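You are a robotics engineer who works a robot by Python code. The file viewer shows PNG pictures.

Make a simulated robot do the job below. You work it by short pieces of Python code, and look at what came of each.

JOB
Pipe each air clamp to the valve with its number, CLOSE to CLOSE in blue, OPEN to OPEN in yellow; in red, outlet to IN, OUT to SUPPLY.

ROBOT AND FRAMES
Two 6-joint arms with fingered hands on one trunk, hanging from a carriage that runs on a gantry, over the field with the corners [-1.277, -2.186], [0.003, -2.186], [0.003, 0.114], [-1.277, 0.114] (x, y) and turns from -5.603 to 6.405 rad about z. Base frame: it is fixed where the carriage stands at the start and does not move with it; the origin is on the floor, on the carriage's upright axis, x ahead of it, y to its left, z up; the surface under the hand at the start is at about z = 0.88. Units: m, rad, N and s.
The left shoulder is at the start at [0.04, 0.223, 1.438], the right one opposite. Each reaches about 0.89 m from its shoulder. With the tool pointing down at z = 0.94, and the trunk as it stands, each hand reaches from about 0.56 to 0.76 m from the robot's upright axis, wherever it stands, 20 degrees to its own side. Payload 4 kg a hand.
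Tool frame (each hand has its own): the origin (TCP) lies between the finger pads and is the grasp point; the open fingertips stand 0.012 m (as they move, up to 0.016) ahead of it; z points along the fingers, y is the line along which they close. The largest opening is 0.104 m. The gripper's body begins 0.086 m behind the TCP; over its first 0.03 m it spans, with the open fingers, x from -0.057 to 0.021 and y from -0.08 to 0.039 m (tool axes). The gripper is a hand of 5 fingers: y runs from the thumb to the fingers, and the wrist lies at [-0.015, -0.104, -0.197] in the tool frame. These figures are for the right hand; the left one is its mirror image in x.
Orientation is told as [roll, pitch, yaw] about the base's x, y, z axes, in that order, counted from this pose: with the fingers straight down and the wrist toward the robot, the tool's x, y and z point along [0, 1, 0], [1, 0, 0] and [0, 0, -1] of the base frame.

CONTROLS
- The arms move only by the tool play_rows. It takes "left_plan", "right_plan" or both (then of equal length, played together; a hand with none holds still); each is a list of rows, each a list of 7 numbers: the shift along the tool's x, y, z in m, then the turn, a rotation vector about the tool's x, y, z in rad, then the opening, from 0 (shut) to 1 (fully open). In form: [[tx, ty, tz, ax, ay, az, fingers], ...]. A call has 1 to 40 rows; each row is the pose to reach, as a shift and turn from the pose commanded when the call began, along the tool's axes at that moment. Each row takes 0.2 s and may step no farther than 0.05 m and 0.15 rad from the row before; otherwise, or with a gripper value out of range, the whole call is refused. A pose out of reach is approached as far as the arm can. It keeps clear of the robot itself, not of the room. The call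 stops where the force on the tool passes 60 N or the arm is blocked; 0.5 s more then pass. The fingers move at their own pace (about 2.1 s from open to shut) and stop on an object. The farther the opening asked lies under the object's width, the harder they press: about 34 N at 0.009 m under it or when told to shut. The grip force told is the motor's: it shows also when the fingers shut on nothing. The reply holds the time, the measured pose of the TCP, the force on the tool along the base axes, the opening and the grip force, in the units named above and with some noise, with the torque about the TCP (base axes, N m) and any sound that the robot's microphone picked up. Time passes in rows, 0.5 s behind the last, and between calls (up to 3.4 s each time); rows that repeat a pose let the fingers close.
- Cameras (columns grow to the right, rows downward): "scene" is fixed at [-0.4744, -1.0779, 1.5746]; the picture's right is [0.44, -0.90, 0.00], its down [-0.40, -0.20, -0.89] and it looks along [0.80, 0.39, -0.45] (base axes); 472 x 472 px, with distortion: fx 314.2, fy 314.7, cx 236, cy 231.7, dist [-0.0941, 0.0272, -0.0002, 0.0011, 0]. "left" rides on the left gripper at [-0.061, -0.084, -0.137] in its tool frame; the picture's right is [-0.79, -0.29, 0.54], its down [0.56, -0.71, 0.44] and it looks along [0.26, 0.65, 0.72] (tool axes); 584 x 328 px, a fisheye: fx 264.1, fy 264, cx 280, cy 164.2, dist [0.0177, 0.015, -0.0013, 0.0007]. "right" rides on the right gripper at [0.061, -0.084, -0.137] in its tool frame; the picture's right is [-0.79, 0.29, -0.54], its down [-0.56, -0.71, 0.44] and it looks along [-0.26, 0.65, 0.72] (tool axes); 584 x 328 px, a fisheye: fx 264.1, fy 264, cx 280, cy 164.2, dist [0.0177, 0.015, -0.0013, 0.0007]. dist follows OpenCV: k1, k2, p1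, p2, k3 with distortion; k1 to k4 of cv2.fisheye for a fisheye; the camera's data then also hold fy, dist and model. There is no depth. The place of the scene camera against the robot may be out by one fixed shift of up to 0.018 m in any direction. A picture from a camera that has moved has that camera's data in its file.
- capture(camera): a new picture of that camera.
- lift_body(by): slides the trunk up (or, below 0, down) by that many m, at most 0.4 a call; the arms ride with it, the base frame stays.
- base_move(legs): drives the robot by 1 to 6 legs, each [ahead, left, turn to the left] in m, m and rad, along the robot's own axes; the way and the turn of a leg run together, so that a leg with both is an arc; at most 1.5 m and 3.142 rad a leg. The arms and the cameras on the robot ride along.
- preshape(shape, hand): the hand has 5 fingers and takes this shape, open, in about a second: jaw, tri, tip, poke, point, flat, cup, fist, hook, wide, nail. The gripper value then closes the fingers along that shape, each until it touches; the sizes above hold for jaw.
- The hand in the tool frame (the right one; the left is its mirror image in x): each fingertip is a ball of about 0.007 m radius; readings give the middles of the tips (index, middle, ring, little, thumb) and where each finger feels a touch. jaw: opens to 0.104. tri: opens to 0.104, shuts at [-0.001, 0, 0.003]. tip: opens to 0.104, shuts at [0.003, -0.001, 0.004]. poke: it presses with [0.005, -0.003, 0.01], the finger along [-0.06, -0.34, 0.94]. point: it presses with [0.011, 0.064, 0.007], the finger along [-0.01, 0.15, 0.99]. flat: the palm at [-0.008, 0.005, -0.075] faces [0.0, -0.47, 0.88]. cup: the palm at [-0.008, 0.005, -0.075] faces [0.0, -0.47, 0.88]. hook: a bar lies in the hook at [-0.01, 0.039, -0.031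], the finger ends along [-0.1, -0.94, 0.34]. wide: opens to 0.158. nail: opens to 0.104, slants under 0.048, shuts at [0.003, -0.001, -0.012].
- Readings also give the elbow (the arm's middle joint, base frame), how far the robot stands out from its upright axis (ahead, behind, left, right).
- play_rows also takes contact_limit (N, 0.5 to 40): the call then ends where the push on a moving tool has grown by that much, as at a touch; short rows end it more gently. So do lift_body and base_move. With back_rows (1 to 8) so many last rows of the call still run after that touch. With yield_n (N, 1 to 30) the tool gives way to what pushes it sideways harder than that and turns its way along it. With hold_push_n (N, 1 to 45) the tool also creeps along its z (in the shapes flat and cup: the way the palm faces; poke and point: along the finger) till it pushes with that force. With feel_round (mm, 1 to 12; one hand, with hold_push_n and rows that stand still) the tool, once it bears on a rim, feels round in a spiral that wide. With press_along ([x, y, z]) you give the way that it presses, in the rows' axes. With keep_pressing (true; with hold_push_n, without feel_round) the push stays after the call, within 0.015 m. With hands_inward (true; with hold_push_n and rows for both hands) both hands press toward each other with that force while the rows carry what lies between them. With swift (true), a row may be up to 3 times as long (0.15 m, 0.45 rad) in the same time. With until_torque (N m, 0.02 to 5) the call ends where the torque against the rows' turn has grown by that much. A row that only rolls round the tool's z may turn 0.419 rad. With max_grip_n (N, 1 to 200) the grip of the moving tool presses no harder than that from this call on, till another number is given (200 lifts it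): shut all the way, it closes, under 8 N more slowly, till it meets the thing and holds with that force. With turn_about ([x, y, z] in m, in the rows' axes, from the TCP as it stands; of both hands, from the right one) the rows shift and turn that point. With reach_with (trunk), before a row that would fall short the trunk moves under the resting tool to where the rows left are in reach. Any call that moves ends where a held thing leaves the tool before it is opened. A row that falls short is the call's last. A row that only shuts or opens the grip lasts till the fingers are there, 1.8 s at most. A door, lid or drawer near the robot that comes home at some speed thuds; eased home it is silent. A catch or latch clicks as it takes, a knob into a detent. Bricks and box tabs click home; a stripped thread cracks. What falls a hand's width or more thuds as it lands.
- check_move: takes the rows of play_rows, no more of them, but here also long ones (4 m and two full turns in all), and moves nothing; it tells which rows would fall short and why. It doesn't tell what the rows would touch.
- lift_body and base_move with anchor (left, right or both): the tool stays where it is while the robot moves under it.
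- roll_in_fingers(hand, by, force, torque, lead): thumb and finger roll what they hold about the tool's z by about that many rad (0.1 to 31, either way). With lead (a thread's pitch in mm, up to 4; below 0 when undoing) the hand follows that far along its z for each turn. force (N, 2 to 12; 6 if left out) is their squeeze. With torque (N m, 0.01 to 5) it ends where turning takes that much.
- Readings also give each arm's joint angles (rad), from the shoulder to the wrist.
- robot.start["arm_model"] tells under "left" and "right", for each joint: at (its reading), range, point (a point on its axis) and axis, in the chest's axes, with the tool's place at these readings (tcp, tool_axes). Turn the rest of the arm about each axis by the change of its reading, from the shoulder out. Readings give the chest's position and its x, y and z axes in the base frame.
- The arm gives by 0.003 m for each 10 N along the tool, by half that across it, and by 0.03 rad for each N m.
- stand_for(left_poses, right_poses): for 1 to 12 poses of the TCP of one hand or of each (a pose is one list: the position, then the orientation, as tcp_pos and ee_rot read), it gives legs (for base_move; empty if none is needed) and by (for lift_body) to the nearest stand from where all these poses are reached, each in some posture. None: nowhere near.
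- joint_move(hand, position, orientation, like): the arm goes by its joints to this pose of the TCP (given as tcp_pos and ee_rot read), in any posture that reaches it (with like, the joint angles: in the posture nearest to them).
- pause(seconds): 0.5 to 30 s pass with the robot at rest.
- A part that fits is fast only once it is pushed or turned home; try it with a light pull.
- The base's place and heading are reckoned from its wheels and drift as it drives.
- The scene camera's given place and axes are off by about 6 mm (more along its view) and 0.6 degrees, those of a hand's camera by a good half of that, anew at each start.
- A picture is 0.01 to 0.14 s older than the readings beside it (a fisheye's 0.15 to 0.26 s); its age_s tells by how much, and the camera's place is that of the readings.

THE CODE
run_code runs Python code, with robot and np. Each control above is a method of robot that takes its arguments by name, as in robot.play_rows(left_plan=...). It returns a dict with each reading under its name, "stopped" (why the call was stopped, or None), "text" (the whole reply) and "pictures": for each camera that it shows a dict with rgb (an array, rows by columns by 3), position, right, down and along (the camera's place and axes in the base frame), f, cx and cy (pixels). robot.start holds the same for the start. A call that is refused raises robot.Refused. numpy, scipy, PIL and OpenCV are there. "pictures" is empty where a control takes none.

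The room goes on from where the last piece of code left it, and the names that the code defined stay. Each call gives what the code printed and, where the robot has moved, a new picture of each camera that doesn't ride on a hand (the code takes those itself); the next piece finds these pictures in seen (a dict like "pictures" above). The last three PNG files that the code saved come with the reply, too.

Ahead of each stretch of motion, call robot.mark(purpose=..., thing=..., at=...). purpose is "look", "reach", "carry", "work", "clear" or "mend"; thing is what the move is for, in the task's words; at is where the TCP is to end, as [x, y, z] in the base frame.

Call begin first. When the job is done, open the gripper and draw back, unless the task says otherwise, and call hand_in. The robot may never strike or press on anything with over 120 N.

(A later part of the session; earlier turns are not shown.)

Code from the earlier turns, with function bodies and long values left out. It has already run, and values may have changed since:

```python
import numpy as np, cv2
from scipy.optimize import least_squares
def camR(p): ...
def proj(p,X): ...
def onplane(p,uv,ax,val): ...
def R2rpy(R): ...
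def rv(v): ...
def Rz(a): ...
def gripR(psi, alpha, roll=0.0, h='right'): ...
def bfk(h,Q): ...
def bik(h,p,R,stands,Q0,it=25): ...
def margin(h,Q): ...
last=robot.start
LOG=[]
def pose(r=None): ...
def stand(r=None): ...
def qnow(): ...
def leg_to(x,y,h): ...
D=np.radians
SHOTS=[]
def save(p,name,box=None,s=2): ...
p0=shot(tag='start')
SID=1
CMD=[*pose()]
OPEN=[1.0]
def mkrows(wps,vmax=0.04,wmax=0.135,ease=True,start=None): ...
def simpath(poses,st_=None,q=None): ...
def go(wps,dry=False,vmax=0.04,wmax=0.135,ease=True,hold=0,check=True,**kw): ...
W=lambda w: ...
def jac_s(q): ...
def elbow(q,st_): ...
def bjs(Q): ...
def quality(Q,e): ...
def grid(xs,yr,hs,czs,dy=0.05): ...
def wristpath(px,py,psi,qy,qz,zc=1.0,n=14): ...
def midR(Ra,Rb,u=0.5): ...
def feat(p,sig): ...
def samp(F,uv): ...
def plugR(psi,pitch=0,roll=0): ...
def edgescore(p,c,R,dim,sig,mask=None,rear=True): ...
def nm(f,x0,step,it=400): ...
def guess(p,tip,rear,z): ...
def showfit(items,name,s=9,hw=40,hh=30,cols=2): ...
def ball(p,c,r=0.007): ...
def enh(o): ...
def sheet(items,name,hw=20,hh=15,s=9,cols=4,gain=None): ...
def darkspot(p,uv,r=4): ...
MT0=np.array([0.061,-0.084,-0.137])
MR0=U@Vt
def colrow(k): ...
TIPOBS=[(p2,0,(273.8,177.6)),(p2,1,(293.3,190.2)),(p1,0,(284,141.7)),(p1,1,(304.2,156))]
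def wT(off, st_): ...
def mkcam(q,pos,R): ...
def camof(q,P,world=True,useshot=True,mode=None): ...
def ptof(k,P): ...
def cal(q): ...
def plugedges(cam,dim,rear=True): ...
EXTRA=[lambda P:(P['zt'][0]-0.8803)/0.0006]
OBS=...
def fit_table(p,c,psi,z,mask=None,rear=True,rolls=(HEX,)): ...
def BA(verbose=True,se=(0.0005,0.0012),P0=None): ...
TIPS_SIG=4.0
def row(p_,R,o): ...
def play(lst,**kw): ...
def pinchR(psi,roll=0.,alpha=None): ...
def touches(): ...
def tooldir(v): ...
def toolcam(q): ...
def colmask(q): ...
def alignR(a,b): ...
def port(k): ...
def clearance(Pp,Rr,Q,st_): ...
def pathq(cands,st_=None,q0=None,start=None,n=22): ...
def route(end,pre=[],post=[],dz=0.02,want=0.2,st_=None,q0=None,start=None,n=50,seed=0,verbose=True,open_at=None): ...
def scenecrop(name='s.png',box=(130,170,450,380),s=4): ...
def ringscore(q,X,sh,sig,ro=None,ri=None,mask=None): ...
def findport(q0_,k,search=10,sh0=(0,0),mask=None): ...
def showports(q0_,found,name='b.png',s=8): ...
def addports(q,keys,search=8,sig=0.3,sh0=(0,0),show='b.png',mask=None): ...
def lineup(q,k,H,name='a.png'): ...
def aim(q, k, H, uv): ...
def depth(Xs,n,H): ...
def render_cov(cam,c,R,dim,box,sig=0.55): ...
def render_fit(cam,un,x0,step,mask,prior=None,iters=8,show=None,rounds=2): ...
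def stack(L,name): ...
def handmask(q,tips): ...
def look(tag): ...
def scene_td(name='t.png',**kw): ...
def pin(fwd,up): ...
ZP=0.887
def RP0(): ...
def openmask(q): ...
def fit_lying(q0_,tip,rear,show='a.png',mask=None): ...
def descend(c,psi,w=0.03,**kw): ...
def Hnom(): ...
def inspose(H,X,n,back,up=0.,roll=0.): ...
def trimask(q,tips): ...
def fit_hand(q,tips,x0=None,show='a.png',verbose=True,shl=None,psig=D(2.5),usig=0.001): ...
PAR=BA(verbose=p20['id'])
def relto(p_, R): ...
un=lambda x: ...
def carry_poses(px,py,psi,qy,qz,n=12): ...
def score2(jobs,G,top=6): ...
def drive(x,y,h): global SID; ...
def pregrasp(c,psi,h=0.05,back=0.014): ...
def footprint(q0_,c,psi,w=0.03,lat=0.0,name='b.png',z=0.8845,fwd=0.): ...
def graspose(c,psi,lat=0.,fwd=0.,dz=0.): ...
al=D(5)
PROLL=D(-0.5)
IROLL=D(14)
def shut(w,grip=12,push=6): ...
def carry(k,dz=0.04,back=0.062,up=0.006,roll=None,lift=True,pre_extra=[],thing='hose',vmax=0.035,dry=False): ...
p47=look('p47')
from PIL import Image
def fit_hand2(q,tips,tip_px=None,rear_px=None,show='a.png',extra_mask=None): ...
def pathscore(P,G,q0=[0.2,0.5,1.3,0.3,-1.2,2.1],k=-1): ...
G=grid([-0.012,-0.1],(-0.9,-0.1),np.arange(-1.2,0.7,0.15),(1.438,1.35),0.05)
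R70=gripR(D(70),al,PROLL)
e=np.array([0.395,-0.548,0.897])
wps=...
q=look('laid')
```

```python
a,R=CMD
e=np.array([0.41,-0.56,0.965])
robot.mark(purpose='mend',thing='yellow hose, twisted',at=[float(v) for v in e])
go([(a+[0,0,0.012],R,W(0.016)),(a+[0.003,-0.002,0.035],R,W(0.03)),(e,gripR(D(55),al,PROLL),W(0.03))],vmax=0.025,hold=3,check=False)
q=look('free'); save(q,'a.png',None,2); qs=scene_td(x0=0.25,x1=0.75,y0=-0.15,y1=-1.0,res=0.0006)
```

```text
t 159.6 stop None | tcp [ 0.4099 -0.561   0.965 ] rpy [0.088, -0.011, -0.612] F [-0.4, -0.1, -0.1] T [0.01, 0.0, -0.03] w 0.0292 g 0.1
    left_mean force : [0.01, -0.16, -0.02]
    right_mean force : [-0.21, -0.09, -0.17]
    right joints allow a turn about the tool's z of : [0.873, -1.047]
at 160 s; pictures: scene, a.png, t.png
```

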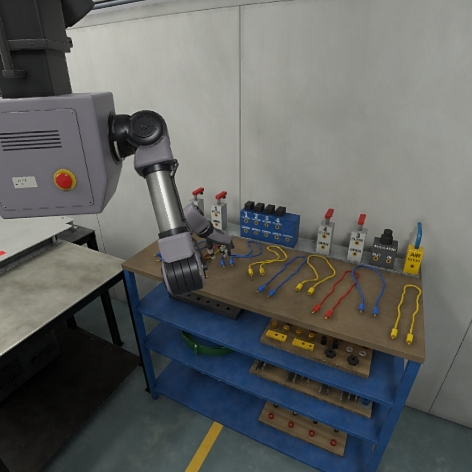

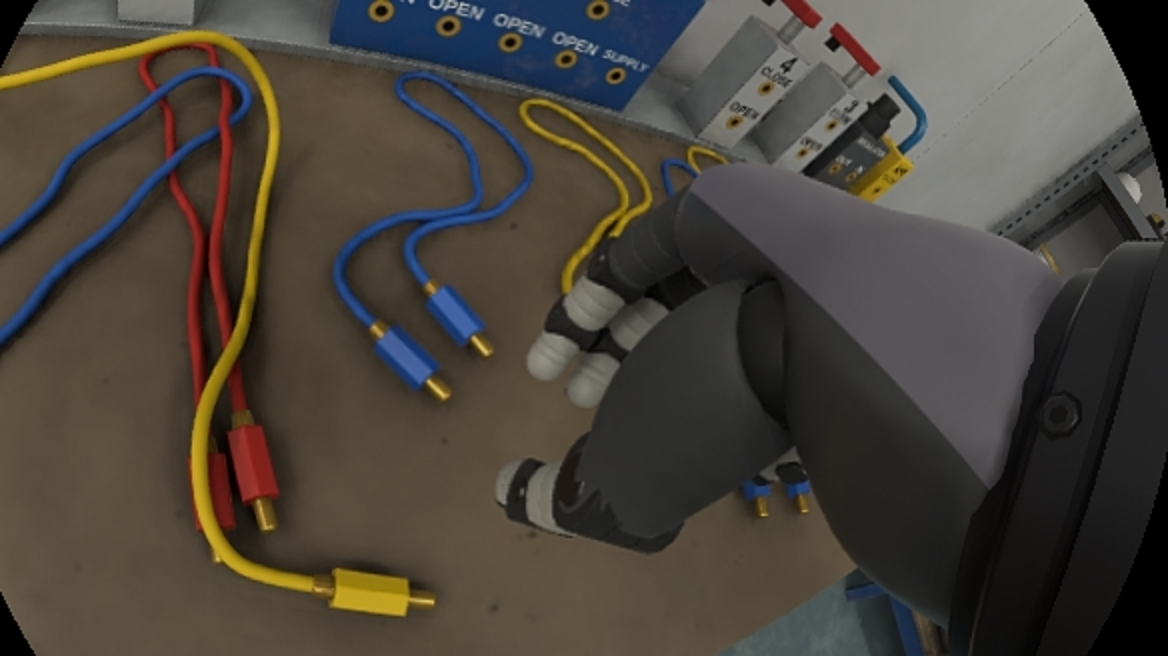

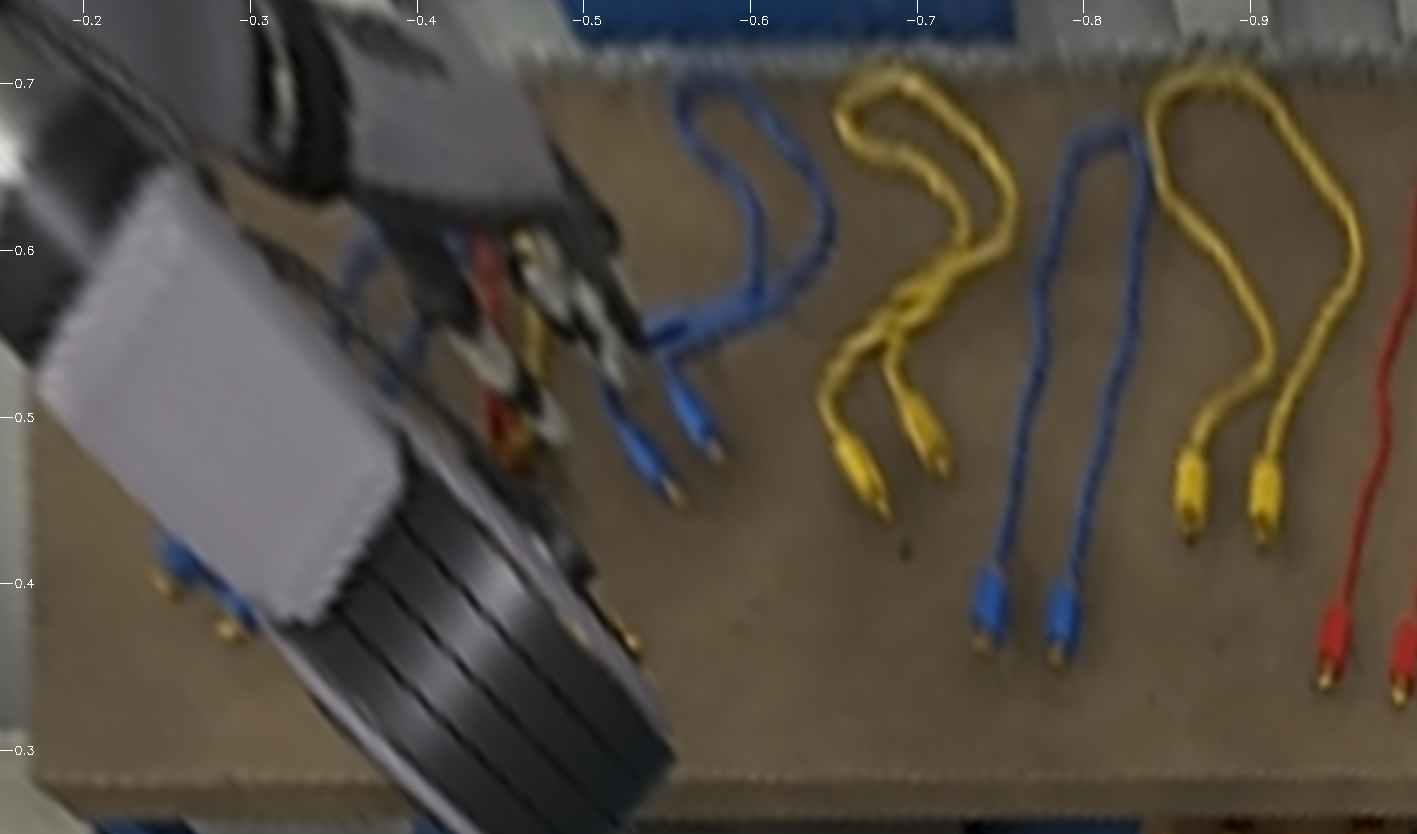

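```python
qf=q
m=np.ones((328,584),np.float32)
c,psi=fit_lying(qf,(217,299.5),(165,293.5),mask=m)
G=grid([0.0,-0.1,-0.2,-0.3],(-0.5,0.11),np.arange(-1.5,1.6,0.15),(1.25,1.35,1.438,1.53,1.62),0.05)
ps=psi if psi<0 else psi-2*np.pi
P=[(np.array([c[0],c[1],0.893]),gripR(ps,al,PROLL)),(np.array([c[0],c[1],0.94]),gripR(ps,al,PROLL))]
Q,e=bik('right',*P[0],G,[0.3,0.5,1.0,0.3,-1.6,2.5],50); m0=quality(Q,e); Q2,e2=bik('right',*P[1],G,Q,20); m1=quality(Q2,e2); mm=np.minimum(m0,m1)
for i in np.argsort(-mm)[:12]: print(G[i],np.round(mm[i],2),np.round(Q[i],2))
```

```text
lying [ 0.3685 -0.5093] dz -0.2 psi,pitch,roll [254.7  -0.4  26.3] rms 7.9
[-0.2   0.05  0.75  1.25] -0.14 [ 0.04  1.29  0.41  1.26 -1.97  3.  ]
[-0.2   0.05  0.9   1.25] -0.17 [-0.59  1.35  0.33  1.87 -1.82  2.94]
[-0.3  -0.15  1.35  1.25] -0.17 [-1.08  1.24  0.25  2.48 -1.82  3.  ]
[ 0.   -0.   -0.6   1.25] -0.18 [ 1.19 -0.21  0.23 -0.24 -2.01  3.  ]
[0.    0.1   0.15  1.438] -0.19 [ 0.64  0.65  0.27  0.33 -1.71  2.91]
[-0.1   0.1   0.3   1.35] -0.19 [ 0.84  0.79  0.13  0.26 -1.8   2.86]
[0.    0.1   0.75  1.438] -0.2 [-0.75  1.05  0.71  1.77 -1.4   3.  ]
[-0.1    0.05   0.45   1.438] -0.2 [ 0.54  0.81  0.19  0.57 -1.69  2.95]
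[ 0.     0.1   -0.     1.438] -0.2 [ 0.66  0.51  0.45  0.2  -1.81  2.93]
[-0.3  -0.1   1.2   1.25] -0.2 [-0.88  1.32  0.27  2.26 -1.81  3.  ]
[-0.1   0.1  -0.    1.25] -0.2 [ 1.22  0.5   0.09 -0.08 -1.91  2.88]
[-0.2   -0.1    1.2    1.438] -0.21 [-0.48  0.97  0.22  1.84 -1.59  3.  ]
at 160 s; pictures: a.png
```

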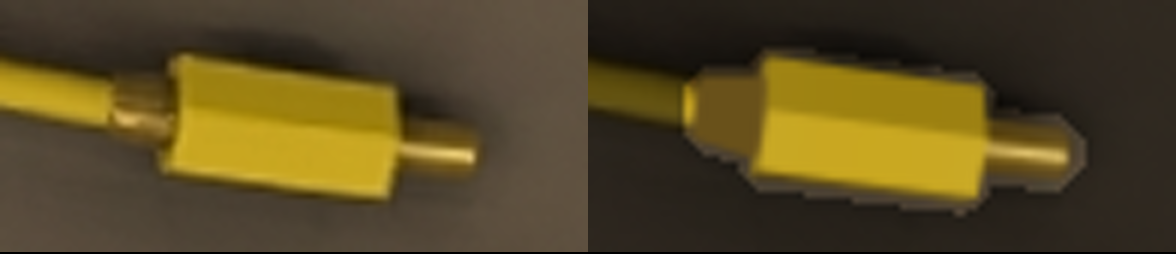

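```python
def pathscore(P,G,q0,k=-1,h='right'):
    k=k%len(P); Qm,e=bik(h,*P[k],G,q0,40); ql=(lambda Q,e:quality(Q,e)) if h=='right' else (lambda Q,e:np.where(e<1e-3,margin(h,Q),-0.1-e*5)); m={k:ql(Qm,e)}; QQ={k:Qm}
    for rng_ in (range(k-1,-1,-1),range(k+1,len(P))):
        Q=Qm
        for i in rng_: Q,e=bik(h,*P[i],G,Q,14); m[i]=ql(Q,e); QQ[i]=Q
    return np.array([m[i] for i in range(len(P))]),QQ
G=grid([-0.012,-0.1,-0.2],(-1.0,0.11),np.arange(-0.9,1.6,0.15),(1.35,1.438,1.53,1.62),0.05)
P=[(np.array([c[0],c[1],0.893]),gripR(ps,al,PROLL))]+[(np.array([c[0]+(0.64-c[0])*u,c[1]+(-0.58-c[1])*u,0.94]),gripR(ps*(1-u),al,IROLL*u)) for u in np.linspace(0,1,8)]+[(np.array([0.705,-0.58,0.93]),gripR(0,al,IROLL))]
for q0_ in ([0.2,0.5,1.3,-2.5,1.6,-0.8],[0.2,0.5,1.3,2.5,1.6,-0.8]):
    m,QQ=pathscore(P,G,q0_); mm=m.min(0); print(q0_)
    for i in np.argsort(-mm)[:5]: print('  ',G[i],np.round(mm[i],2),np.round(QQ[0][i],2),np.round(QQ[9][i],2))
    mm=m[:2].min(0)
    for i in np.argsort(-mm)[:3]: print('  grasp only',G[i],np.round(mm[i],2),np.round(QQ[0][i],2))
print(robot.start['arm_model']['left'])
PL=[(np.array([c[0],c[1],0.893]),gripR(ps,al,-PROLL,'left'))]+[(np.array([c[0]+(0.64-c[0])*u,c[1]+(-0.58-c[1])*u,0.94]),gripR(ps*(1-u),al,-IROLL*u,'left')) for u in np.linspace(0,1,8)]+[(np.array([0.705,-0.58,0.93]),gripR(0,al,-IROLL,'left'))]
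ql=np.array(last['left_joint angles'])[[0,1,3,4,5,6]]
for s6 in (2,-2):
  m,QQ=pathscore(PL,G,[-0.1,0.5,1.4,0,-1.5,s6],h='left'); mm=m.min(0)
  for i in np.argsort(-mm)[:4]: print(' L',G[i],np.round(mm[i],2),np.round(QQ[0][i],2),np.round(QQ[9][i],2))
  for hh in (0.6,0.45,0.3,0.15,0.0):
    k=np.nonzero(np.abs(G[:,2]-hh)<0.01)[0]; i=k[np.argmax(mm[k])]; print('   h',G[i],np.round(mm[i],2))
```

```text
[0.2, 0.5, 1.3, -2.5, 1.6, -0.8]
   [-0.1  -0.7   1.5   1.35] -0.34 [-1.04  1.53  1.58 -0.61  0.79  0.98] [-0.61  1.46  0.79 -1.57  1.27 -0.8 ]
   [-0.012 -0.5    1.05   1.35 ] -0.39 [-1.15  1.8   1.94 -0.73  0.54  0.92] [-0.41  1.43  1.33 -1.94  1.4  -0.65]
   [-0.2  -0.6   1.35  1.35] -0.4 [-0.91  1.45  1.3  -0.71  1.13  0.79] [ 0.48  1.2   0.22 -2.55  1.33 -1.32]
   [-0.1  -0.6   1.35  1.35] -0.4 [-0.81  1.3   1.58 -1.07  1.02  1.16] [-0.8   1.56  0.88 -1.43  1.15 -0.84]
   [-0.1  -0.5   1.2   1.35] -0.4 [-0.85  1.31  1.6  -1.13  1.06  1.07] [-0.58  1.48  0.91 -1.68  1.21 -0.93]
  grasp only [-0.012 -0.45   1.2    1.62 ] 0.52 [-0.44  0.48  1.29  1.21 -1.25 -2.13]
  grasp only [-0.012 -0.55   1.35   1.62 ] 0.52 [-0.39  0.46  1.29  1.23 -1.2  -1.99]
  grasp only [-0.012 -0.4    1.05   1.62 ] 0.5 [-0.37  0.46  1.25  1.11 -1.34 -2.22]
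[0.2, 0.5, 1.3, 2.5, 1.6, -0.8]
   [-0.012 -0.55   0.     1.438] -0.47 [ 0.5  -0.37  0.82  2.86  1.96  0.57] [ 1.06 -0.24  0.25  2.62  1.28 -1.16]
   [-0.012 -0.45  -0.15   1.438] -0.48 [ 0.47 -0.33  0.91  2.86  2.01  0.37] [ 1.04 -0.25  0.27  2.6   1.19 -1.31]
   [-0.012 -0.2    1.5    1.62 ] -0.52 [-0.54  0.47  0.21  2.   -1.17  3.  ] [-0.69  0.65  0.38  1.37 -0.48  1.98]
   [-0.012 -0.35  -0.3    1.438] -0.55 [ 0.53 -0.28  0.84  2.86  2.01  0.19] [ 1.05 -0.25  0.27  2.61  1.11 -1.44]
   [-0.012 -0.3   -0.3    1.438] -0.57 [ 0.54 -0.19  0.87  2.86  2.01  0.12] [ 1.09 -0.18  0.21  2.66  1.12 -1.5 ]
  grasp only [-0.012 -0.25   1.35   1.62 ] 0.18 [-0.73  0.56  0.91  1.74 -1.03 -2.74]
  grasp only [-0.1  -0.15  1.05  1.53] 0.18 [-0.68  0.89  0.97  1.74 -1.28 -2.76]
  grasp only [-0.1  -0.45  1.5   1.53] -0.16 [-0.94  0.92  1.44  1.99 -0.88 -2.25]
{'at': [1.01543, 0.45745, 0.0, 1.65038, 0.47316, -2.0101, 0.0391], 'range': [[-1.15192, 2.96706], [-0.40143, 2.56563], [0.0, 0.0], [0.03491, 2.51327], [-2.86234, 2.86234], [-2.00713, 2.00713], [-3.00197, 3.00197]], 'point': [[0.04, 0.1524, 0.0], [0.04, 0.223, 0.0], [0.1187, 0.2686, -0.0488], [0.3183, 0.375, -0.137], [0.3885, 0.3849, -0.0618], [0.4881, 0.44, 0.1254], [0.5213, 0.44, 0.0816]], 'axis': [[0.0, -1.0, 0.0], [0.5272, 0.0, 0.8497], [0.0, 0.0, 0.0], [0.3753, -0.8972, -0.2329], [-0.4649, 0.0351, -0.8846], [-0.0313, -0.9992, -0.0232], [-0.6031, 0.0003, 0.7977]], 'slides': [False, False, False, False, False, False, False], 'tcp': [0.5929, 0.4249, -0.0716], 'tool_axes': [[0.0001, 1.0, -0.0004], [1.0, -0.0001, 0.0016], [0.0016, -0.0004, -1.0]]}
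 L [-0.012 -0.6   -0.9    1.53 ] 0.24 [-0.81  0.16  1.67 -0.74 -0.42  1.43] [ 0.44  0.4   0.72  0.01 -1.4   2.29]
 L [-0.012 -0.65  -0.6    1.438] 0.22 [-0.79  0.21  2.1  -0.16 -0.7   0.65] [ 0.63  0.21  0.83 -0.22 -1.59  2.09]
 L [-0.012 -0.6   -0.6    1.438] 0.21 [-0.67  0.    2.1  -0.19 -0.79  0.45] [ 0.72  0.13  0.67 -0.29 -1.54  2.15]
 L [-0.012 -0.75  -0.45   1.438] 0.2 [-0.84  0.53  2.04  0.   -0.55  0.73] [ 0.68  0.21  0.74 -0.24 -1.48  1.95]
   h [-0.012 -0.95   0.6    1.35 ] -0.98
   h [-0.012 -0.95   0.45   1.35 ] -0.65
   h [-0.012 -0.85   0.3    1.35 ] -0.49
   h [-0.012 -0.85   0.15   1.35 ] -0.34
   h [-0.012 -0.75   0.     1.35 ] -0.24
 L [-0.012 -0.95   0.6    1.438] -0.96 [ 0.41 -0.05  1.2   0.51 -1.25 -0.9 ] [ 1.04 -0.4   0.03 -0.78 -0.85  1.84]
 L [-0.012 -0.95   0.6    1.35 ] -0.98 [ 0.41 -0.07  1.48  0.47 -1.5  -0.76] [ 1.02 -0.4   0.33 -0.67 -1.14  1.65]
 L [-0.1  -1.    0.6   1.35] -1.26 [ 0.79 -0.06  0.84  0.51 -1.26 -0.87] [ 1.05 -0.4   0.33 -0.61 -1.1   1.53]
 L [-0.1   -1.     0.6    1.438] -1.29 [ 1.02 -0.05  0.13  0.67 -0.84 -1.17] [ 1.08 -0.39  0.03 -0.74 -0.78  1.79]
   h [-0.012 -0.95   0.6    1.438] -0.96
   h [-0.012 -0.85   0.45   1.53 ] -1.78
   h [-0.012 -0.9    0.3    1.53 ] -2.32
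   h [-0.012 -0.85   0.15   1.62 ] -2.41
   h [-0.012 -0.8    0.     1.62 ] -2.21
at 160 s; pictures: none, as the robot has not moved
```

```python
MIR=1; RAW=last; HS={1:None,-1:None}
Mv=np.array([1,-1,1.]); Sx=np.array([-1,1,1.])
def mirr(r):
    o={}
    for k,v in r.items():
        k2=k.replace('left','@@').replace('right','left').replace('@@','right') if k.startswith(('left','right')) else k
        t=k.split('_',1)[-1]
        if k.startswith(('left_','right_')):
            if t in('tcp_pos','ft_force','mean force','elbow'): v=(np.array(v)*Mv).tolist()
            elif t in('ee_rot','torque'): v=(-np.array(v)*Mv).tolist()
            elif t=='fingertips': v=(np.array(v)*Sx).tolist()
            elif t=='touch': v=[None if not u else (np.array(u)*Sx).tolist() for u in v]
        elif k=='robot x, y, heading': v=[v[0],-v[1],-v[2]]
        elif k=='chest position': v=(np.array(v)*Mv).tolist()
        o[k2]=v
    return o
def mirpic(p):
    p=dict(p); im=np.zeros_like(p['rgb']); im[:,:561]=p['rgb'][:,560::-1]; p['rgb']=im; assert abs(p['cx']-280)<1e-6
    p['position']=np.array(p['position'])*Mv; p['right']=-np.array(p['right'])*Mv; p['down']=np.array(p['down'])*Mv; p['along']=np.array(p['along'])*Mv; return p
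def _kw(rows,kw):
    kw=dict(kw)
    if MIR==1: return dict(right_plan=rows,**kw)
    for k in('press_along','turn_about'):
        if k in kw: kw[k]=[float(x) for x in np.array(kw[k])*Sx]
    return dict(left_plan=[[float(x) for x in np.array(r)*[-1,1,1,1,-1,-1,1]] for r in rows],**kw)
def upd(r,show=True):
    global last,RAW
    RAW=r; r=r if MIR==1 else mirr(r); last=r; LOG.append({k:v for k,v in r.items() if k!='pictures'})
    if show:
        print('RL'[MIR<0],'t',r['time'],'stop',r['stopped'],'| tcp',np.array(r['right_tcp_pos']),'rpy',r['right_ee_rot'],'F',r['right_ft_force'],'T',r['right_torque'],'w',r['right_width'],'g',r['right_grip_force'])
        for k in r:
            if k not in robot.start and not k.startswith('left') and 'joints allow' not in k and k!='right_touch': print('   ',k,':',r[k])
    return r
def use(h):
    global MIR,last
    m=1 if h=='right' else -1; HS[MIR]=(list(CMD),OPEN[0],SID); MIR=m; last=RAW if m==1 else mirr(RAW)
    if HS[m] is not None and HS[m][2]==SID: CMD[:]=HS[m][0]
    else: CMD[:]=pose()
    OPEN[0]=HS[m][1] if HS[m] is not None else 1.0
def mark(purpose,thing,at): robot.mark(purpose=purpose,thing=thing,at=[round(float(v),4) for v in np.array(at)*[1,MIR,1]])
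def drive(x,y,h,**kw):
    global SID
    l=leg_to(x,y,h); r=upd(robot.base_move(legs=[[l[0],l[1]*MIR,l[2]*MIR]],**kw)); SID+=1; CMD[:]=pose(); print('stand',stand()); return r
def go(wps,dry=False,vmax=0.04,wmax=0.135,ease=True,hold=0,check=True,**kw):
    rows,poses=mkrows(wps,vmax,wmax,ease); rows+= [rows[-1]]*hold
    if check:
        o=simpath(poses)
        if not dry and o[:,0].max()>0.003: raise Exception('path out of reach in the model')
    if dry: print(robot.check_move(**_kw(rows[:40],{}))['text']); return o
    r=upd(robot.play_rows(**_kw(rows,kw)))
    if r['stopped'] is None and 'hold_push_n' not in kw and 'yield_n' not in kw: CMD[:]=poses[-1]; OPEN[0]=rows[-1][6]
    else: CMD[:]=pose(); OPEN[0]=rows[-1][6]
    return r
def play(lst,**kw):
    r=upd(robot.play_rows(**_kw([row(*x) for x in lst],kw))); OPEN[0]=lst[-1][2]
    if r['stopped'] is None and 'hold_push_n' not in kw and 'yield_n' not in kw: CMD[:]=[np.array(lst[-1][0],float),lst[-1][1]]
    else: CMD[:]=pose()
    return r
def shot(cam='right',n=3,tag=''):
    real='left' if (cam=='right' and MIR<0) else cam
    ps=[robot.capture(camera=real)['pictures'][real] for i in range(n)]
    if real=='left': ps=[mirpic(p) for p in ps]
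    p=dict(ps[-1]); p['rgb']=np.mean([q['rgb'] for q in ps],0).round().astype(np.uint8)
    for k in ('position','right','down','along'): p[k]=np.mean([q[k] for q in ps],0)
    p['tcp']=pose(); p['stand']=stand(); p['sid']=SID; p['cam']=cam; p['tag']=tag; p['id']=len(SHOTS); p['mir']=-1 if real=='left' else 1; p['smir']=MIR; SHOTS.append(p); return p
mkey=lambda q:'m' if q.get('mir',1)==1 else 'mL'
PAR['mL']=np.zeros(6)
def toolcam(q):
    for sg in (2.0,1.0,0.5): feat(q,sg)
    m=PAR[mkey(q)]; return mkcam(q,MT0+m[:3],rv(m[3:])@MR0)
def camof(q,P,world=True,useshot=True,mode=None):
    if q['cam']=='scene': return mkcam(q,q['position']+P['sc'][:3],rv(P['sc'][3:])@camR(q))
    a,R=q['tcp']; m=P[mkey(q)]; s=q.get('mir',1); pos=a+R@(MT0+m[:3]); Rc=R@rv(m[3:])@MR0
    e=P.get('e%d'%q['id'])
    if useshot and e is not None: pos=pos+e[:3]; Rc=rv(e[3:])@Rc
    if world and q['sid']>0 and 's%d'%q['sid'] in P:
        Rw,t=wT(P['s%d'%q['sid']]*[1,s,s],q['stand']); pos=Rw@pos+t; Rc=Rw@Rc
    return mkcam(q,pos,Rc)
def port(k):
    # port centre and inward axis in the reckoned (and, for the left hand, mirrored) frame of the present stand
    mv=np.array([1,MIR,1.]); X=ptof(k,PAR)*mv; n=np.array([1,-PAR['x'][1],0])*mv; n/=np.linalg.norm(n)
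    s=max(s for s in range(SID+1) if 's%d'%s in PAR)
    q=[z for z in SHOTS if z['sid']==s][-1] if s<SID else None
    st_=stand() if q is None else q['stand']*[1,MIR*q.get('smir',1),MIR*q.get('smir',1),1]
    Rw,t=wT(PAR['s%d'%s]*[1,MIR,MIR],st_); return Rw.T@(X-t),Rw.T@n
def carry(k,dz=0.04,back=0.062,up=0.006,roll=None,lift=True,pre_extra=[],thing='hose',vmax=0.035,dry=False):
    X,n=port(k); e=inspose(Hnom(),X,n,back,up,roll=IROLL if roll is None else roll); a=CMD[0].copy(); R=CMD[1].copy()
    pre=([(a+[0,0,0.012],R,0.0),(a+[0.003,0,0.04],midR(R,e[1],0.03),0.0)] if lift else [])+pre_extra
    wps=route((*e,0.0),pre=pre,dz=dz)
    if dry: go(wps,vmax=vmax,wmax=0.14,dry=True); return wps
    mark('carry',thing,e[0]); go(wps,vmax=vmax,wmax=0.14,hold=2); touches()
    q=look(k); save(q,'r2.png'); return q
TIPL=[]
def BA(verbose=True,se=(0.0005,0.0012),P0=None):
    P={k:np.array(PAR[k],float) for k in('m','mL','sc','x','z','zt','y')}
    shots={id(o[0]):o[0] for o in OBS}; loose={}
    for q in shots.values():
        if q['cam']!='scene':
            P['e%d'%q['id']]=np.zeros(6); loose['e%d'%q['id']]=q.get('loose',1.0)
            if q['sid']>0: P['s%d'%q['sid']]=np.zeros(3)
    for q,k,uv,s in OBS:
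        if k[:2] in('t_','p_') and k not in P: P[k]=onplane(q,uv,2,0.885)[:2]*[1,q.get('mir',1)]
    for k in P:
        if k in (P0 or PAR): P[k]=np.array((P0 or PAR)[k],float)
    keys=list(P); sz=np.cumsum([0]+[len(P[k]) for k in keys]); un=lambda x:{k:x[sz[i]:sz[i+1]] for i,k in enumerate(keys)}
    byshot={i:[o for o in OBS if id(o[0])==i] for i in shots}
    lite={i:{k:v for k,v in q.items() if k!='rgb' and not k.startswith('f0') and not k.startswith('f1') and not k.startswith('f2')} for i,q in shots.items()}
    UV={i:np.array([o[2] for o in byshot[i]],float) for i in shots}; SG={i:np.array([o[3] for o in byshot[i]])[:,None] for i in shots}
    def rshot(i,P,rep=False):
        q=lite[i]; os_=byshot[i]; d=np.atleast_2d(proj(camof(q,P),np.array([ptof(o[1],P) for o in os_])*[1,q.get('mir',1),1]))-UV[i]
        if rep and (verbose is True or q['id']>=verbose): print(q['id'],q['cam'],q['tag'],'rms %.2f'%np.sqrt((d**2).mean()),'e',np.round(P.get('e%d'%q['id'],np.zeros(1))*1000,1), [(o[1],np.round(dd,1).tolist()) for o,dd in zip(os_,d) if np.abs(dd).max()>2.5*o[3]])
        return (d/SG[i]).ravel()
    def rrest(P):
        cm=mkcam(lite[id(p0)],MT0+P['m'][:3],rv(P['m'][3:])@MR0); cl=mkcam(lite[id(p0)],MT0+P['mL'][:3],rv(P['mL'][3:])@MR0); r=[]
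        for q,i,uv in TIPOBS: r.append((proj(cm,q['tips'][i])-uv)/TIPS_SIG)
        for XR,XL,duv,sg in TIPL: r.append((proj(cl,XL)-proj(cm,XR)-duv)/sg)
        r+= [P['m']/([0.004]*3+[0.007]*3),P['mL']/([0.004]*3+[0.007]*3),P['sc']/([0.01]*3+[0.012]*3),[P['x'][1]/0.01],np.diff(P['y'][2:7],2)/0.0002,[(P['z'][1]-P['z'][0]-(P['y'][2]-P['y'][6])/4)/0.002]]
        for k in keys:
            if k[0]=='e': r.append(P[k]/([se[0]]*3+[se[1]]*3)/loose[k])
            if k[0]=='s' and k!='sc': r.append(P[k]/[0.015,0.015,0.02])
        for f in EXTRA: r.append(np.atleast_1d(f(P)))
        return np.concatenate(r)
    def res(x,rep=False):
        P=un(x); return np.concatenate([rshot(i,P,rep) for i in lite]+[rrest(P)])
    def jac(x):
        P=un(x); base={i:rshot(i,P) for i in lite}; r0=rrest(P); o=np.cumsum([0]+[len(base[i]) for i in lite]); J=np.zeros((o[-1]+len(r0),len(x))); h=1e-6
        for ki,k in enumerate(keys):
            aff=[(j,i) for j,i in enumerate(lite) if not((k[0]=='e' and k!='e%d'%lite[i]['id']) or (k[0]=='s' and k!='sc' and k!='s%d'%lite[i]['sid']))]
            for c_ in range(sz[ki],sz[ki+1]):
                y=x.copy(); y[c_]+=h; P=un(y); J[o[-1]:,c_]=(rrest(P)-r0)/h
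                for j,i in aff: J[o[j]:o[j+1],c_]=(rshot(i,P)-base[i])/h
        return J
    s=least_squares(res,np.concatenate([P[k] for k in keys]),jac=jac,x_scale=0.002,loss='soft_l1',f_scale=2.0,max_nfev=15)
    P=un(s.x); C=np.sqrt(np.diag(np.linalg.pinv(s.jac.T@s.jac))); Cs=un(C)
    if verbose:
        res(s.x,True); print('cost %.1f'%s.cost)
        for k in keys:
            if k in('m','mL','x','z','s%d'%SID): print(k,np.round(P[k]*1000,1),'+-',np.round(Cs[k]*1000,1))
    return P
import time
# use the picture taken before v2O and the last one for the map
addports(p47,['v1C','v1O','v2C','v2O','v3C','v3O'],search=8,show='b.png')
t0=time.time(); PAR=BA(verbose=p47['id']); print(time.time()-t0)
addports(qf,['v1O','v2O','v3O','v4O','SUP','v4C','c4C','c4O','c3C','c3O'],search=5,show='a.png'); 
use('left'); print(pose(),stand(),qnow(),bfk('right',qnow()[None])[0]@Rz(stand()[2]).T+[stand()[0],stand()[1],stand()[3]]); use('right')
```

```text
v1C [ 78.1 197.6] shift [1.2 4.5] score 14.9
   v1O [105.  212.8] shift [1.  3.1] score 13.3
   v2C [142.5 108.7] shift [1.5 3.4] score 17.2
   v2O [148.6 146.7] shift [1.  2.8] score 12.1
   v3C [199.7  46.5] shift [1.6 2.9] score 14.0
   v3O [190.4  92.8] shift [1.3 2.4] score 12.0
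48 right p47 rms 0.08 e [ 0.  -0.   0.  -0.1  0.1  0. ] []
cost 24.7
m [-3.9 -1.   3.   6.6 -3.4  0.4] +- [0.9 0.9 1.3 1.7 1.7 3.7]
mL [-0. -0.  0. -0.  0.  0.] +- [4. 4. 4. 7. 7. 7.]
x [716.9  -6.3] +- [2.2 5.1]
z [925.4 975.6] +- [1.3 1.2]
s2 [ 1.7 -3.2  5.4] +- [1.5 3.1 3.9]
4.174521207809448
   v1O [190.2   5.1] shift [-0.9  0.5] score 19.4
   v2O [223.8  12.6] shift [-1.   0.2] score 20.8
   v3O [254.6  20.8] shift [-1.1  0.1] score 20.1
   v4O [282.6  29.3] shift [-1.1 -0.1] score 17.8
   SUP [307.5  37.6] shift [-1.1 -0.2] score 20.9
   v4C [298.7   4.6] shift [-1.2 -0. ] score 17.2
   c4C [382.8  43.7] shift [-1.1 -0.7] score 12.2
   c4O [366.9  60.6] shift [-1.  -0.7] score 12.9
   c3C [415.3  62.5] shift [-1.3 -0.9] score 12.3
   c3O [400.7  76.1] shift [-1.2 -0.9] score 10.2
(array([ 0.2502, -0.3187,  1.3675]), array([[ 0.5489,  0.8359,  0.0017],
       [ 0.8359, -0.5489, -0.0011],
       [ 0.    ,  0.002 , -1.    ]])) [-0.0097  0.3608 -0.586   1.4386] [ 1.016  0.457  1.651  0.473 -2.011  0.038] [[ 0.2493 -0.3208  1.3673]]
at 160 s; pictures: b.png, a.png
```

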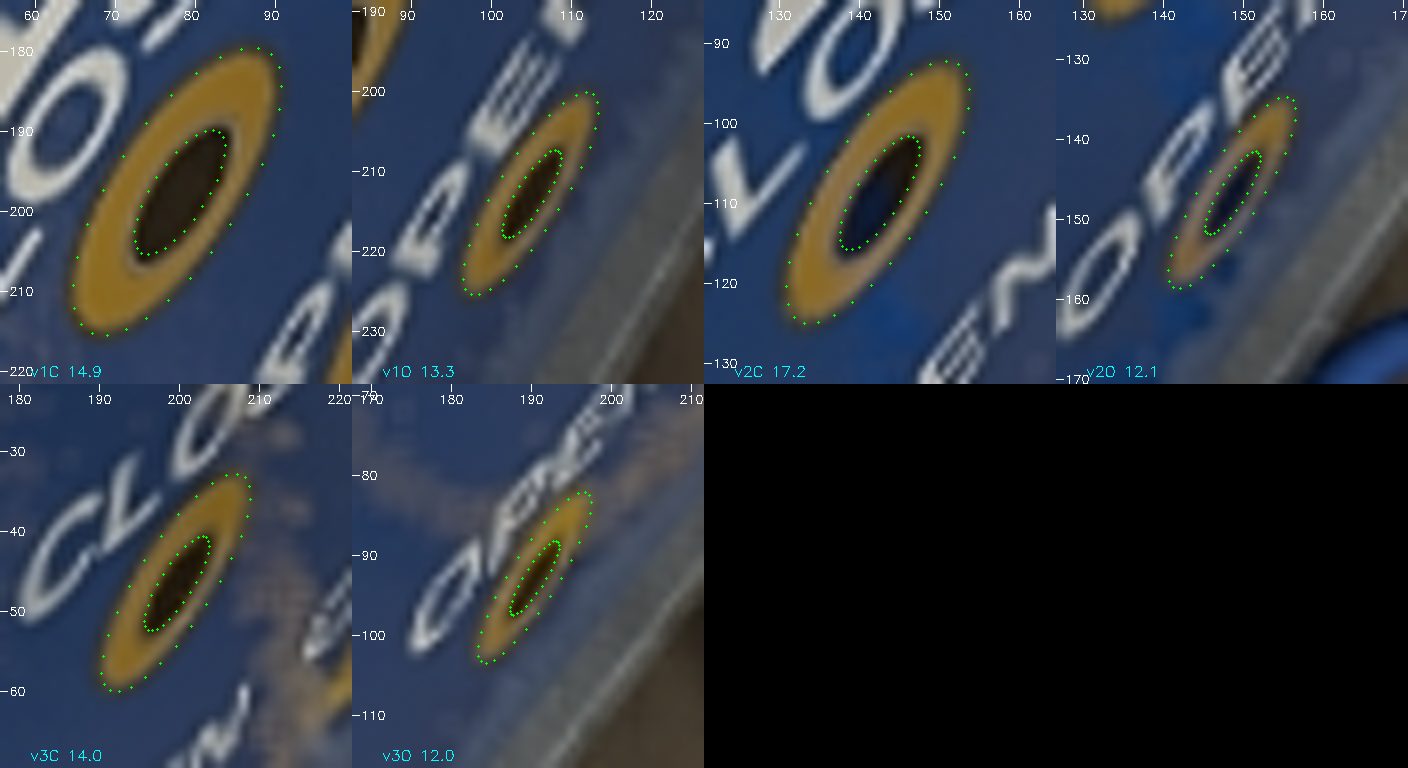

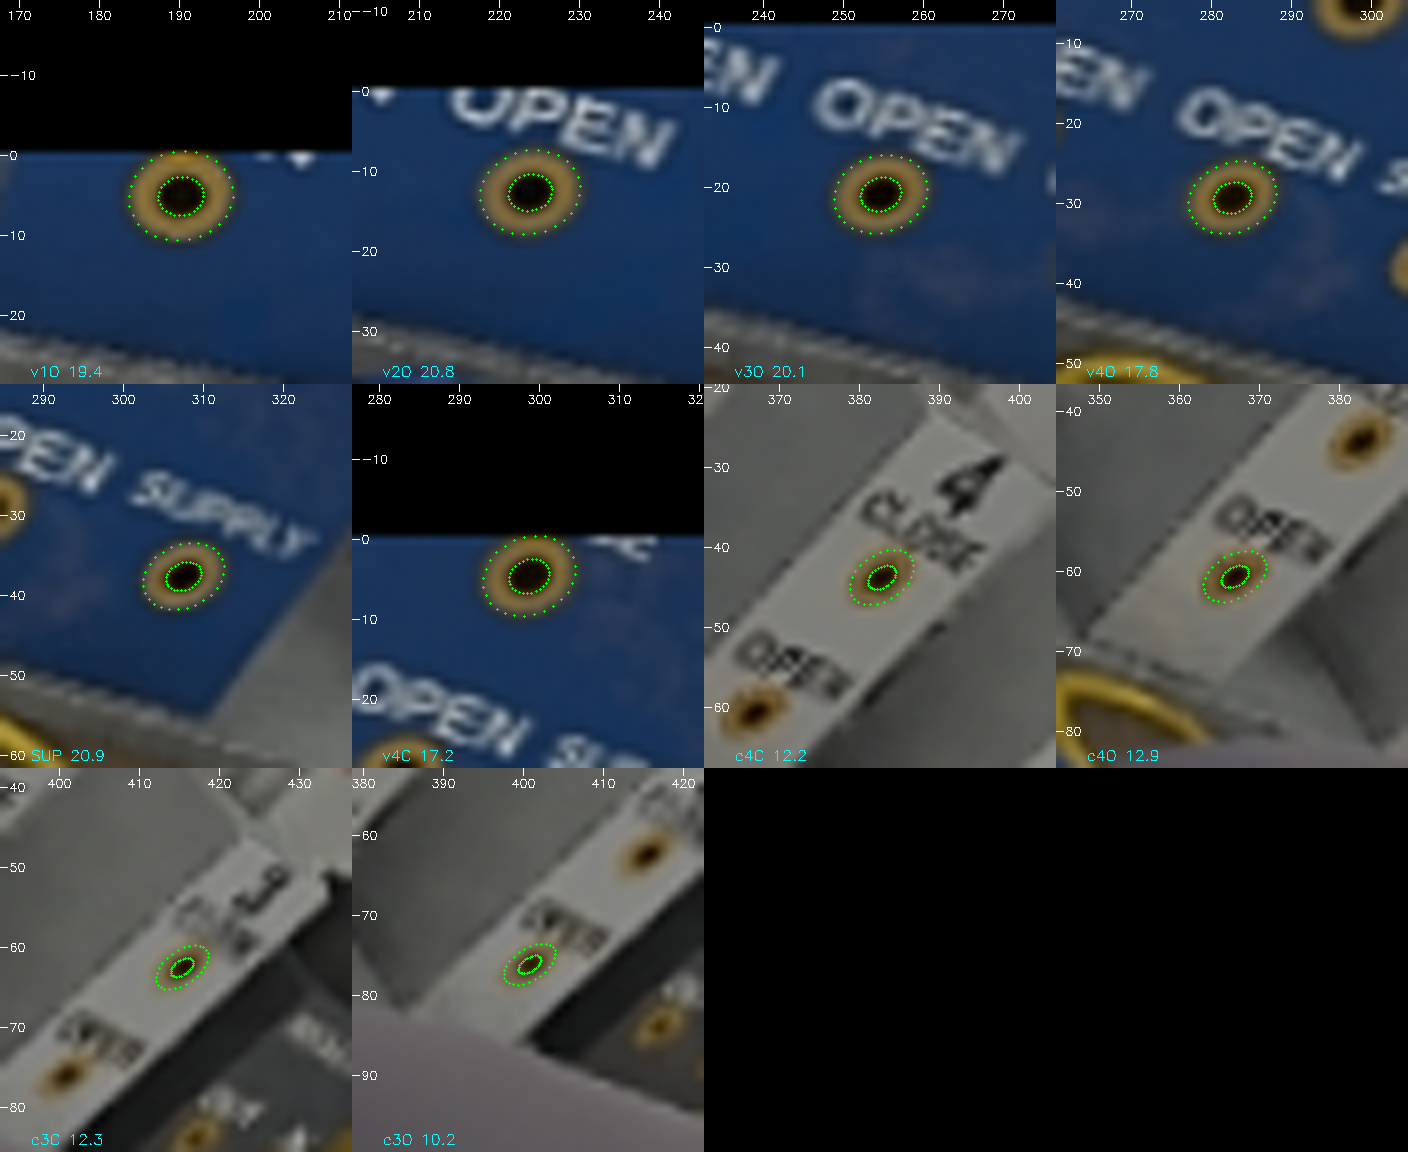

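```python
PAR=BA(verbose=p47['id'])
print(np.round(PAR['y'],4))
cY,psY=c.copy(),psi
G=grid([-0.012,-0.06],(0.5,0.95),np.arange(0.3,1.05,0.1),(1.438,),0.025)
m=score2([(0.3685,0.5093,D(105.3),0.58,0.925)],G)
m=score2([(0.3685,0.5093,D(105.3),0.58,0.925),(0.42,0.475,D(180),0.58,0.925)],G)
m=score2([(0.3685,0.5093,D(105.3),0.58,0.925),(0.42,0.475,D(180),0.731,0.925)],G)
```

```text
48 right p47 rms 0.12 e [ 0.1  0.1 -0.2 -0.   0.2  0.9] []
50 right free rms 0.08 e [-0.1 -0.1  0.3  0.3 -0.5 -1.1] []
cost 27.9
m [-4.  -0.7  3.   5.8 -2.2  3. ] +- [0.9 0.9 1.3 1.5 1.4 3.2]
mL [ 0. -0. -0. -0. -0. -0.] +- [4. 4. 4. 7. 7. 7.]
x [715.3  -2.6] +- [2.  4.6]
z [925.5 975.6] +- [1.2 1.2]
s2 [ 1.5 -1.3  2. ] +- [1.4 2.6 3.4]
[-0.2443 -0.375  -0.5307 -0.5808 -0.6309 -0.6809 -0.7309 -0.8861 -1.0163 -1.098  -1.1464 -1.2326]
[-0.012  0.7    0.5    1.438] 0.25 [0.25 0.26 0.25]
[-0.012  0.675  0.5    1.438] 0.22 [0.23 0.25 0.22]
[-0.012  0.6    0.6    1.438] 0.21 [0.22 0.22 0.21]
[-0.012  0.625  0.6    1.438] 0.21 [0.21 0.21 0.26]
[-0.012  0.65   0.6    1.438] 0.2 [0.22 0.2  0.29]
[-0.012  0.675  0.6    1.438] 0.2 [0.21 0.2  0.32]
[-0.012  0.675  0.5    1.438] 0.22 [0.23 0.25 0.22 0.22 0.27 0.22]
[-0.012  0.6    0.6    1.438] 0.21 [0.22 0.22 0.21 0.29 0.24 0.21]
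[-0.012  0.75   0.4    1.438] 0.19 [0.24 0.3  0.19 0.24 0.32 0.19]
[-0.012  0.65   0.5    1.438] 0.18 [0.22 0.25 0.18 0.31 0.28 0.18]
[-0.012  0.55   0.7    1.438] 0.18 [0.23 0.18 0.22 0.3  0.2  0.22]
[-0.012  0.625  0.6    1.438] 0.17 [0.21 0.21 0.26 0.17 0.22 0.26]
[-0.012  0.75   0.5    1.438] -0.06 [ 0.01  0.1   0.29 -0.06  0.02  0.04]
[-0.012  0.675  0.6    1.438] -0.11 [ 0.21  0.2   0.32 -0.09  0.08 -0.11]
[-0.012  0.725  0.5    1.438] -0.12 [ 0.17  0.25  0.27 -0.01  0.18 -0.12]
[-0.012  0.775  0.4    1.438] -0.13 [ 0.06  0.18  0.2   0.18  0.29 -0.13]
[-0.012  0.825  0.3    1.438] -0.16 [-0.02  0.15  0.08  0.32  0.29 -0.16]
[-0.012  0.7    0.5    1.438] -0.16 [ 0.25  0.26  0.25  0.1   0.28 -0.16]
at 160 s; pictures: none, as the robot has not moved
```

```python
use('left')
stL=np.array([-0.012,0.68,0.52,1.4386]); cL=np.array([0.3685+0.0015,0.5093+0.0005,ZP]); psL=D(105.3)
pg,Rg=pregrasp(cL,psL); Qg,e=bik('right',pg,Rg,[stL],[-0.8,0.2,2.0,-0.2,-0.7,0.7],40); print(Qg,e)
q0_=qnow(); st0=stand()
def inworld(Q,st_):
    a,b,P,A=bfk('right',np.atleast_2d(Q)); Rb=Rz(st_[2]); t=np.array([st_[0],st_[1],st_[3]]); return a@Rb.T+t,Rb@b,P@Rb.T+t
for u in np.linspace(0,1,11):
    Q=q0_+(Qg[0]-q0_)*u; a,b,P=inworld(Q,stL); a0,b0,P0_=inworld(Q,st0)
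    print('%.1f'%u,'tcp',np.round(a[0],3),'rpy',np.round(np.degrees(R2rpy(b[0]))),'elbow',np.round(P[0,2],2),'wrist',np.round(P[0,4],2),'| at old stand',np.round(a0[0],2),np.round(P0_[0,2],2),'q',np.round(quality(Q[None],np.zeros(1)),2))
```

```text
[[-0.861   0.4688  2.2322 -0.075  -0.7504  0.7764]] [0.]
0.0 tcp [0.713 0.606 1.367] rpy [-0. -0. 30.] elbow [0.45 0.51 1.3 ] wrist [0.63 0.54 1.56] | at old stand [ 0.25 -0.32  1.37] [ 0.05 -0.13  1.3 ] q [-0.]
0.1 tcp [0.716 0.605 1.295] rpy [-0.  0. 25.] elbow [0.42 0.5  1.25] wrist [0.63 0.55 1.49] | at old stand [ 0.25 -0.32  1.3 ] [ 0.02 -0.11  1.25] q [0.12]
0.2 tcp [0.708 0.599 1.226] rpy [-1.  0. 21.] elbow [0.39 0.48 1.21] wrist [0.61 0.55 1.42] | at old stand [ 0.24 -0.32  1.23] [-0.01 -0.09  1.21] q [0.25]
0.3 tcp [0.69  0.589 1.162] rpy [-1. -0. 18.] elbow [0.35 0.45 1.17] wrist [0.59 0.55 1.36] | at old stand [ 0.22 -0.31  1.16] [-0.05 -0.06  1.17] q [0.37]
0.4 tcp [0.663 0.576 1.104] rpy [-2. -1. 15.] elbow [0.31 0.43 1.15] wrist [0.56 0.54 1.3 ] | at old stand [ 0.2  -0.29  1.1 ] [-0.09 -0.04  1.15] q [0.5]
0.5 tcp [0.628 0.561 1.054] rpy [-2. -1. 14.] elbow [0.26 0.4  1.13] wrist [0.52 0.53 1.25] | at old stand [ 0.17 -0.26  1.05] [-0.14 -0.01  1.13] q [0.57]
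0.6 tcp [0.586 0.545 1.012] rpy [-2. -2. 13.] elbow [0.21 0.37 1.13] wrist [0.48 0.51 1.21] | at old stand [ 0.14 -0.23  1.01] [-0.19  0.03  1.13] q [0.51]
0.7 tcp [0.538 0.53  0.98 ] rpy [-1. -2. 13.] elbow [0.16 0.34 1.14] wrist [0.43 0.49 1.17] | at old stand [ 0.1  -0.2   0.98] [-0.24  0.06  1.14] q [0.46]
0.8 tcp [0.486 0.516 0.957] rpy [ 0. -2. 14.] elbow [0.11 0.31 1.15] wrist [0.38 0.47 1.15] | at old stand [ 0.07 -0.16  0.96] [-0.28  0.09  1.15] q [0.4]
0.9 tcp [0.431 0.504 0.945] rpy [ 2. -1. 14.] elbow [0.06 0.29 1.18] wrist [0.33 0.45 1.14] | at old stand [ 0.03 -0.11  0.94] [-0.33  0.12  1.18] q [0.34]
1.0 tcp [0.374 0.494 0.941] rpy [ 5. -0. 15.] elbow [0.03 0.27 1.22] wrist [0.28 0.44 1.14] | at old stand [-0.   -0.07  0.94] [-0.36  0.14  1.22] q [0.28]
at 160 s; pictures: none, as the robot has not moved
```

```python
pL0=look('L start')
print(pL0['tips'],p0['tips'])
Image.fromarray(np.vstack([cv2.resize(z['rgb'],None,fx=2,fy=2,interpolation=cv2.INTER_CUBIC) for z in (pL0,p0)])).save('a.png')
```

```text
[[ 0.0109  0.0587  0.0032]
 [-0.0099  0.0585  0.0041]
 [-0.0303  0.0591  0.    ]
 [-0.0551  0.0555 -0.0183]
 [-0.0001 -0.0589  0.002 ]] [[ 0.0112  0.0585  0.0031]
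 [-0.0103  0.0589  0.0044]
 [-0.0307  0.0585 -0.0003]
 [-0.0552  0.0551 -0.0172]
 [-0.0003 -0.0585  0.002 ]]
at 160 s; pictures: a.png
```

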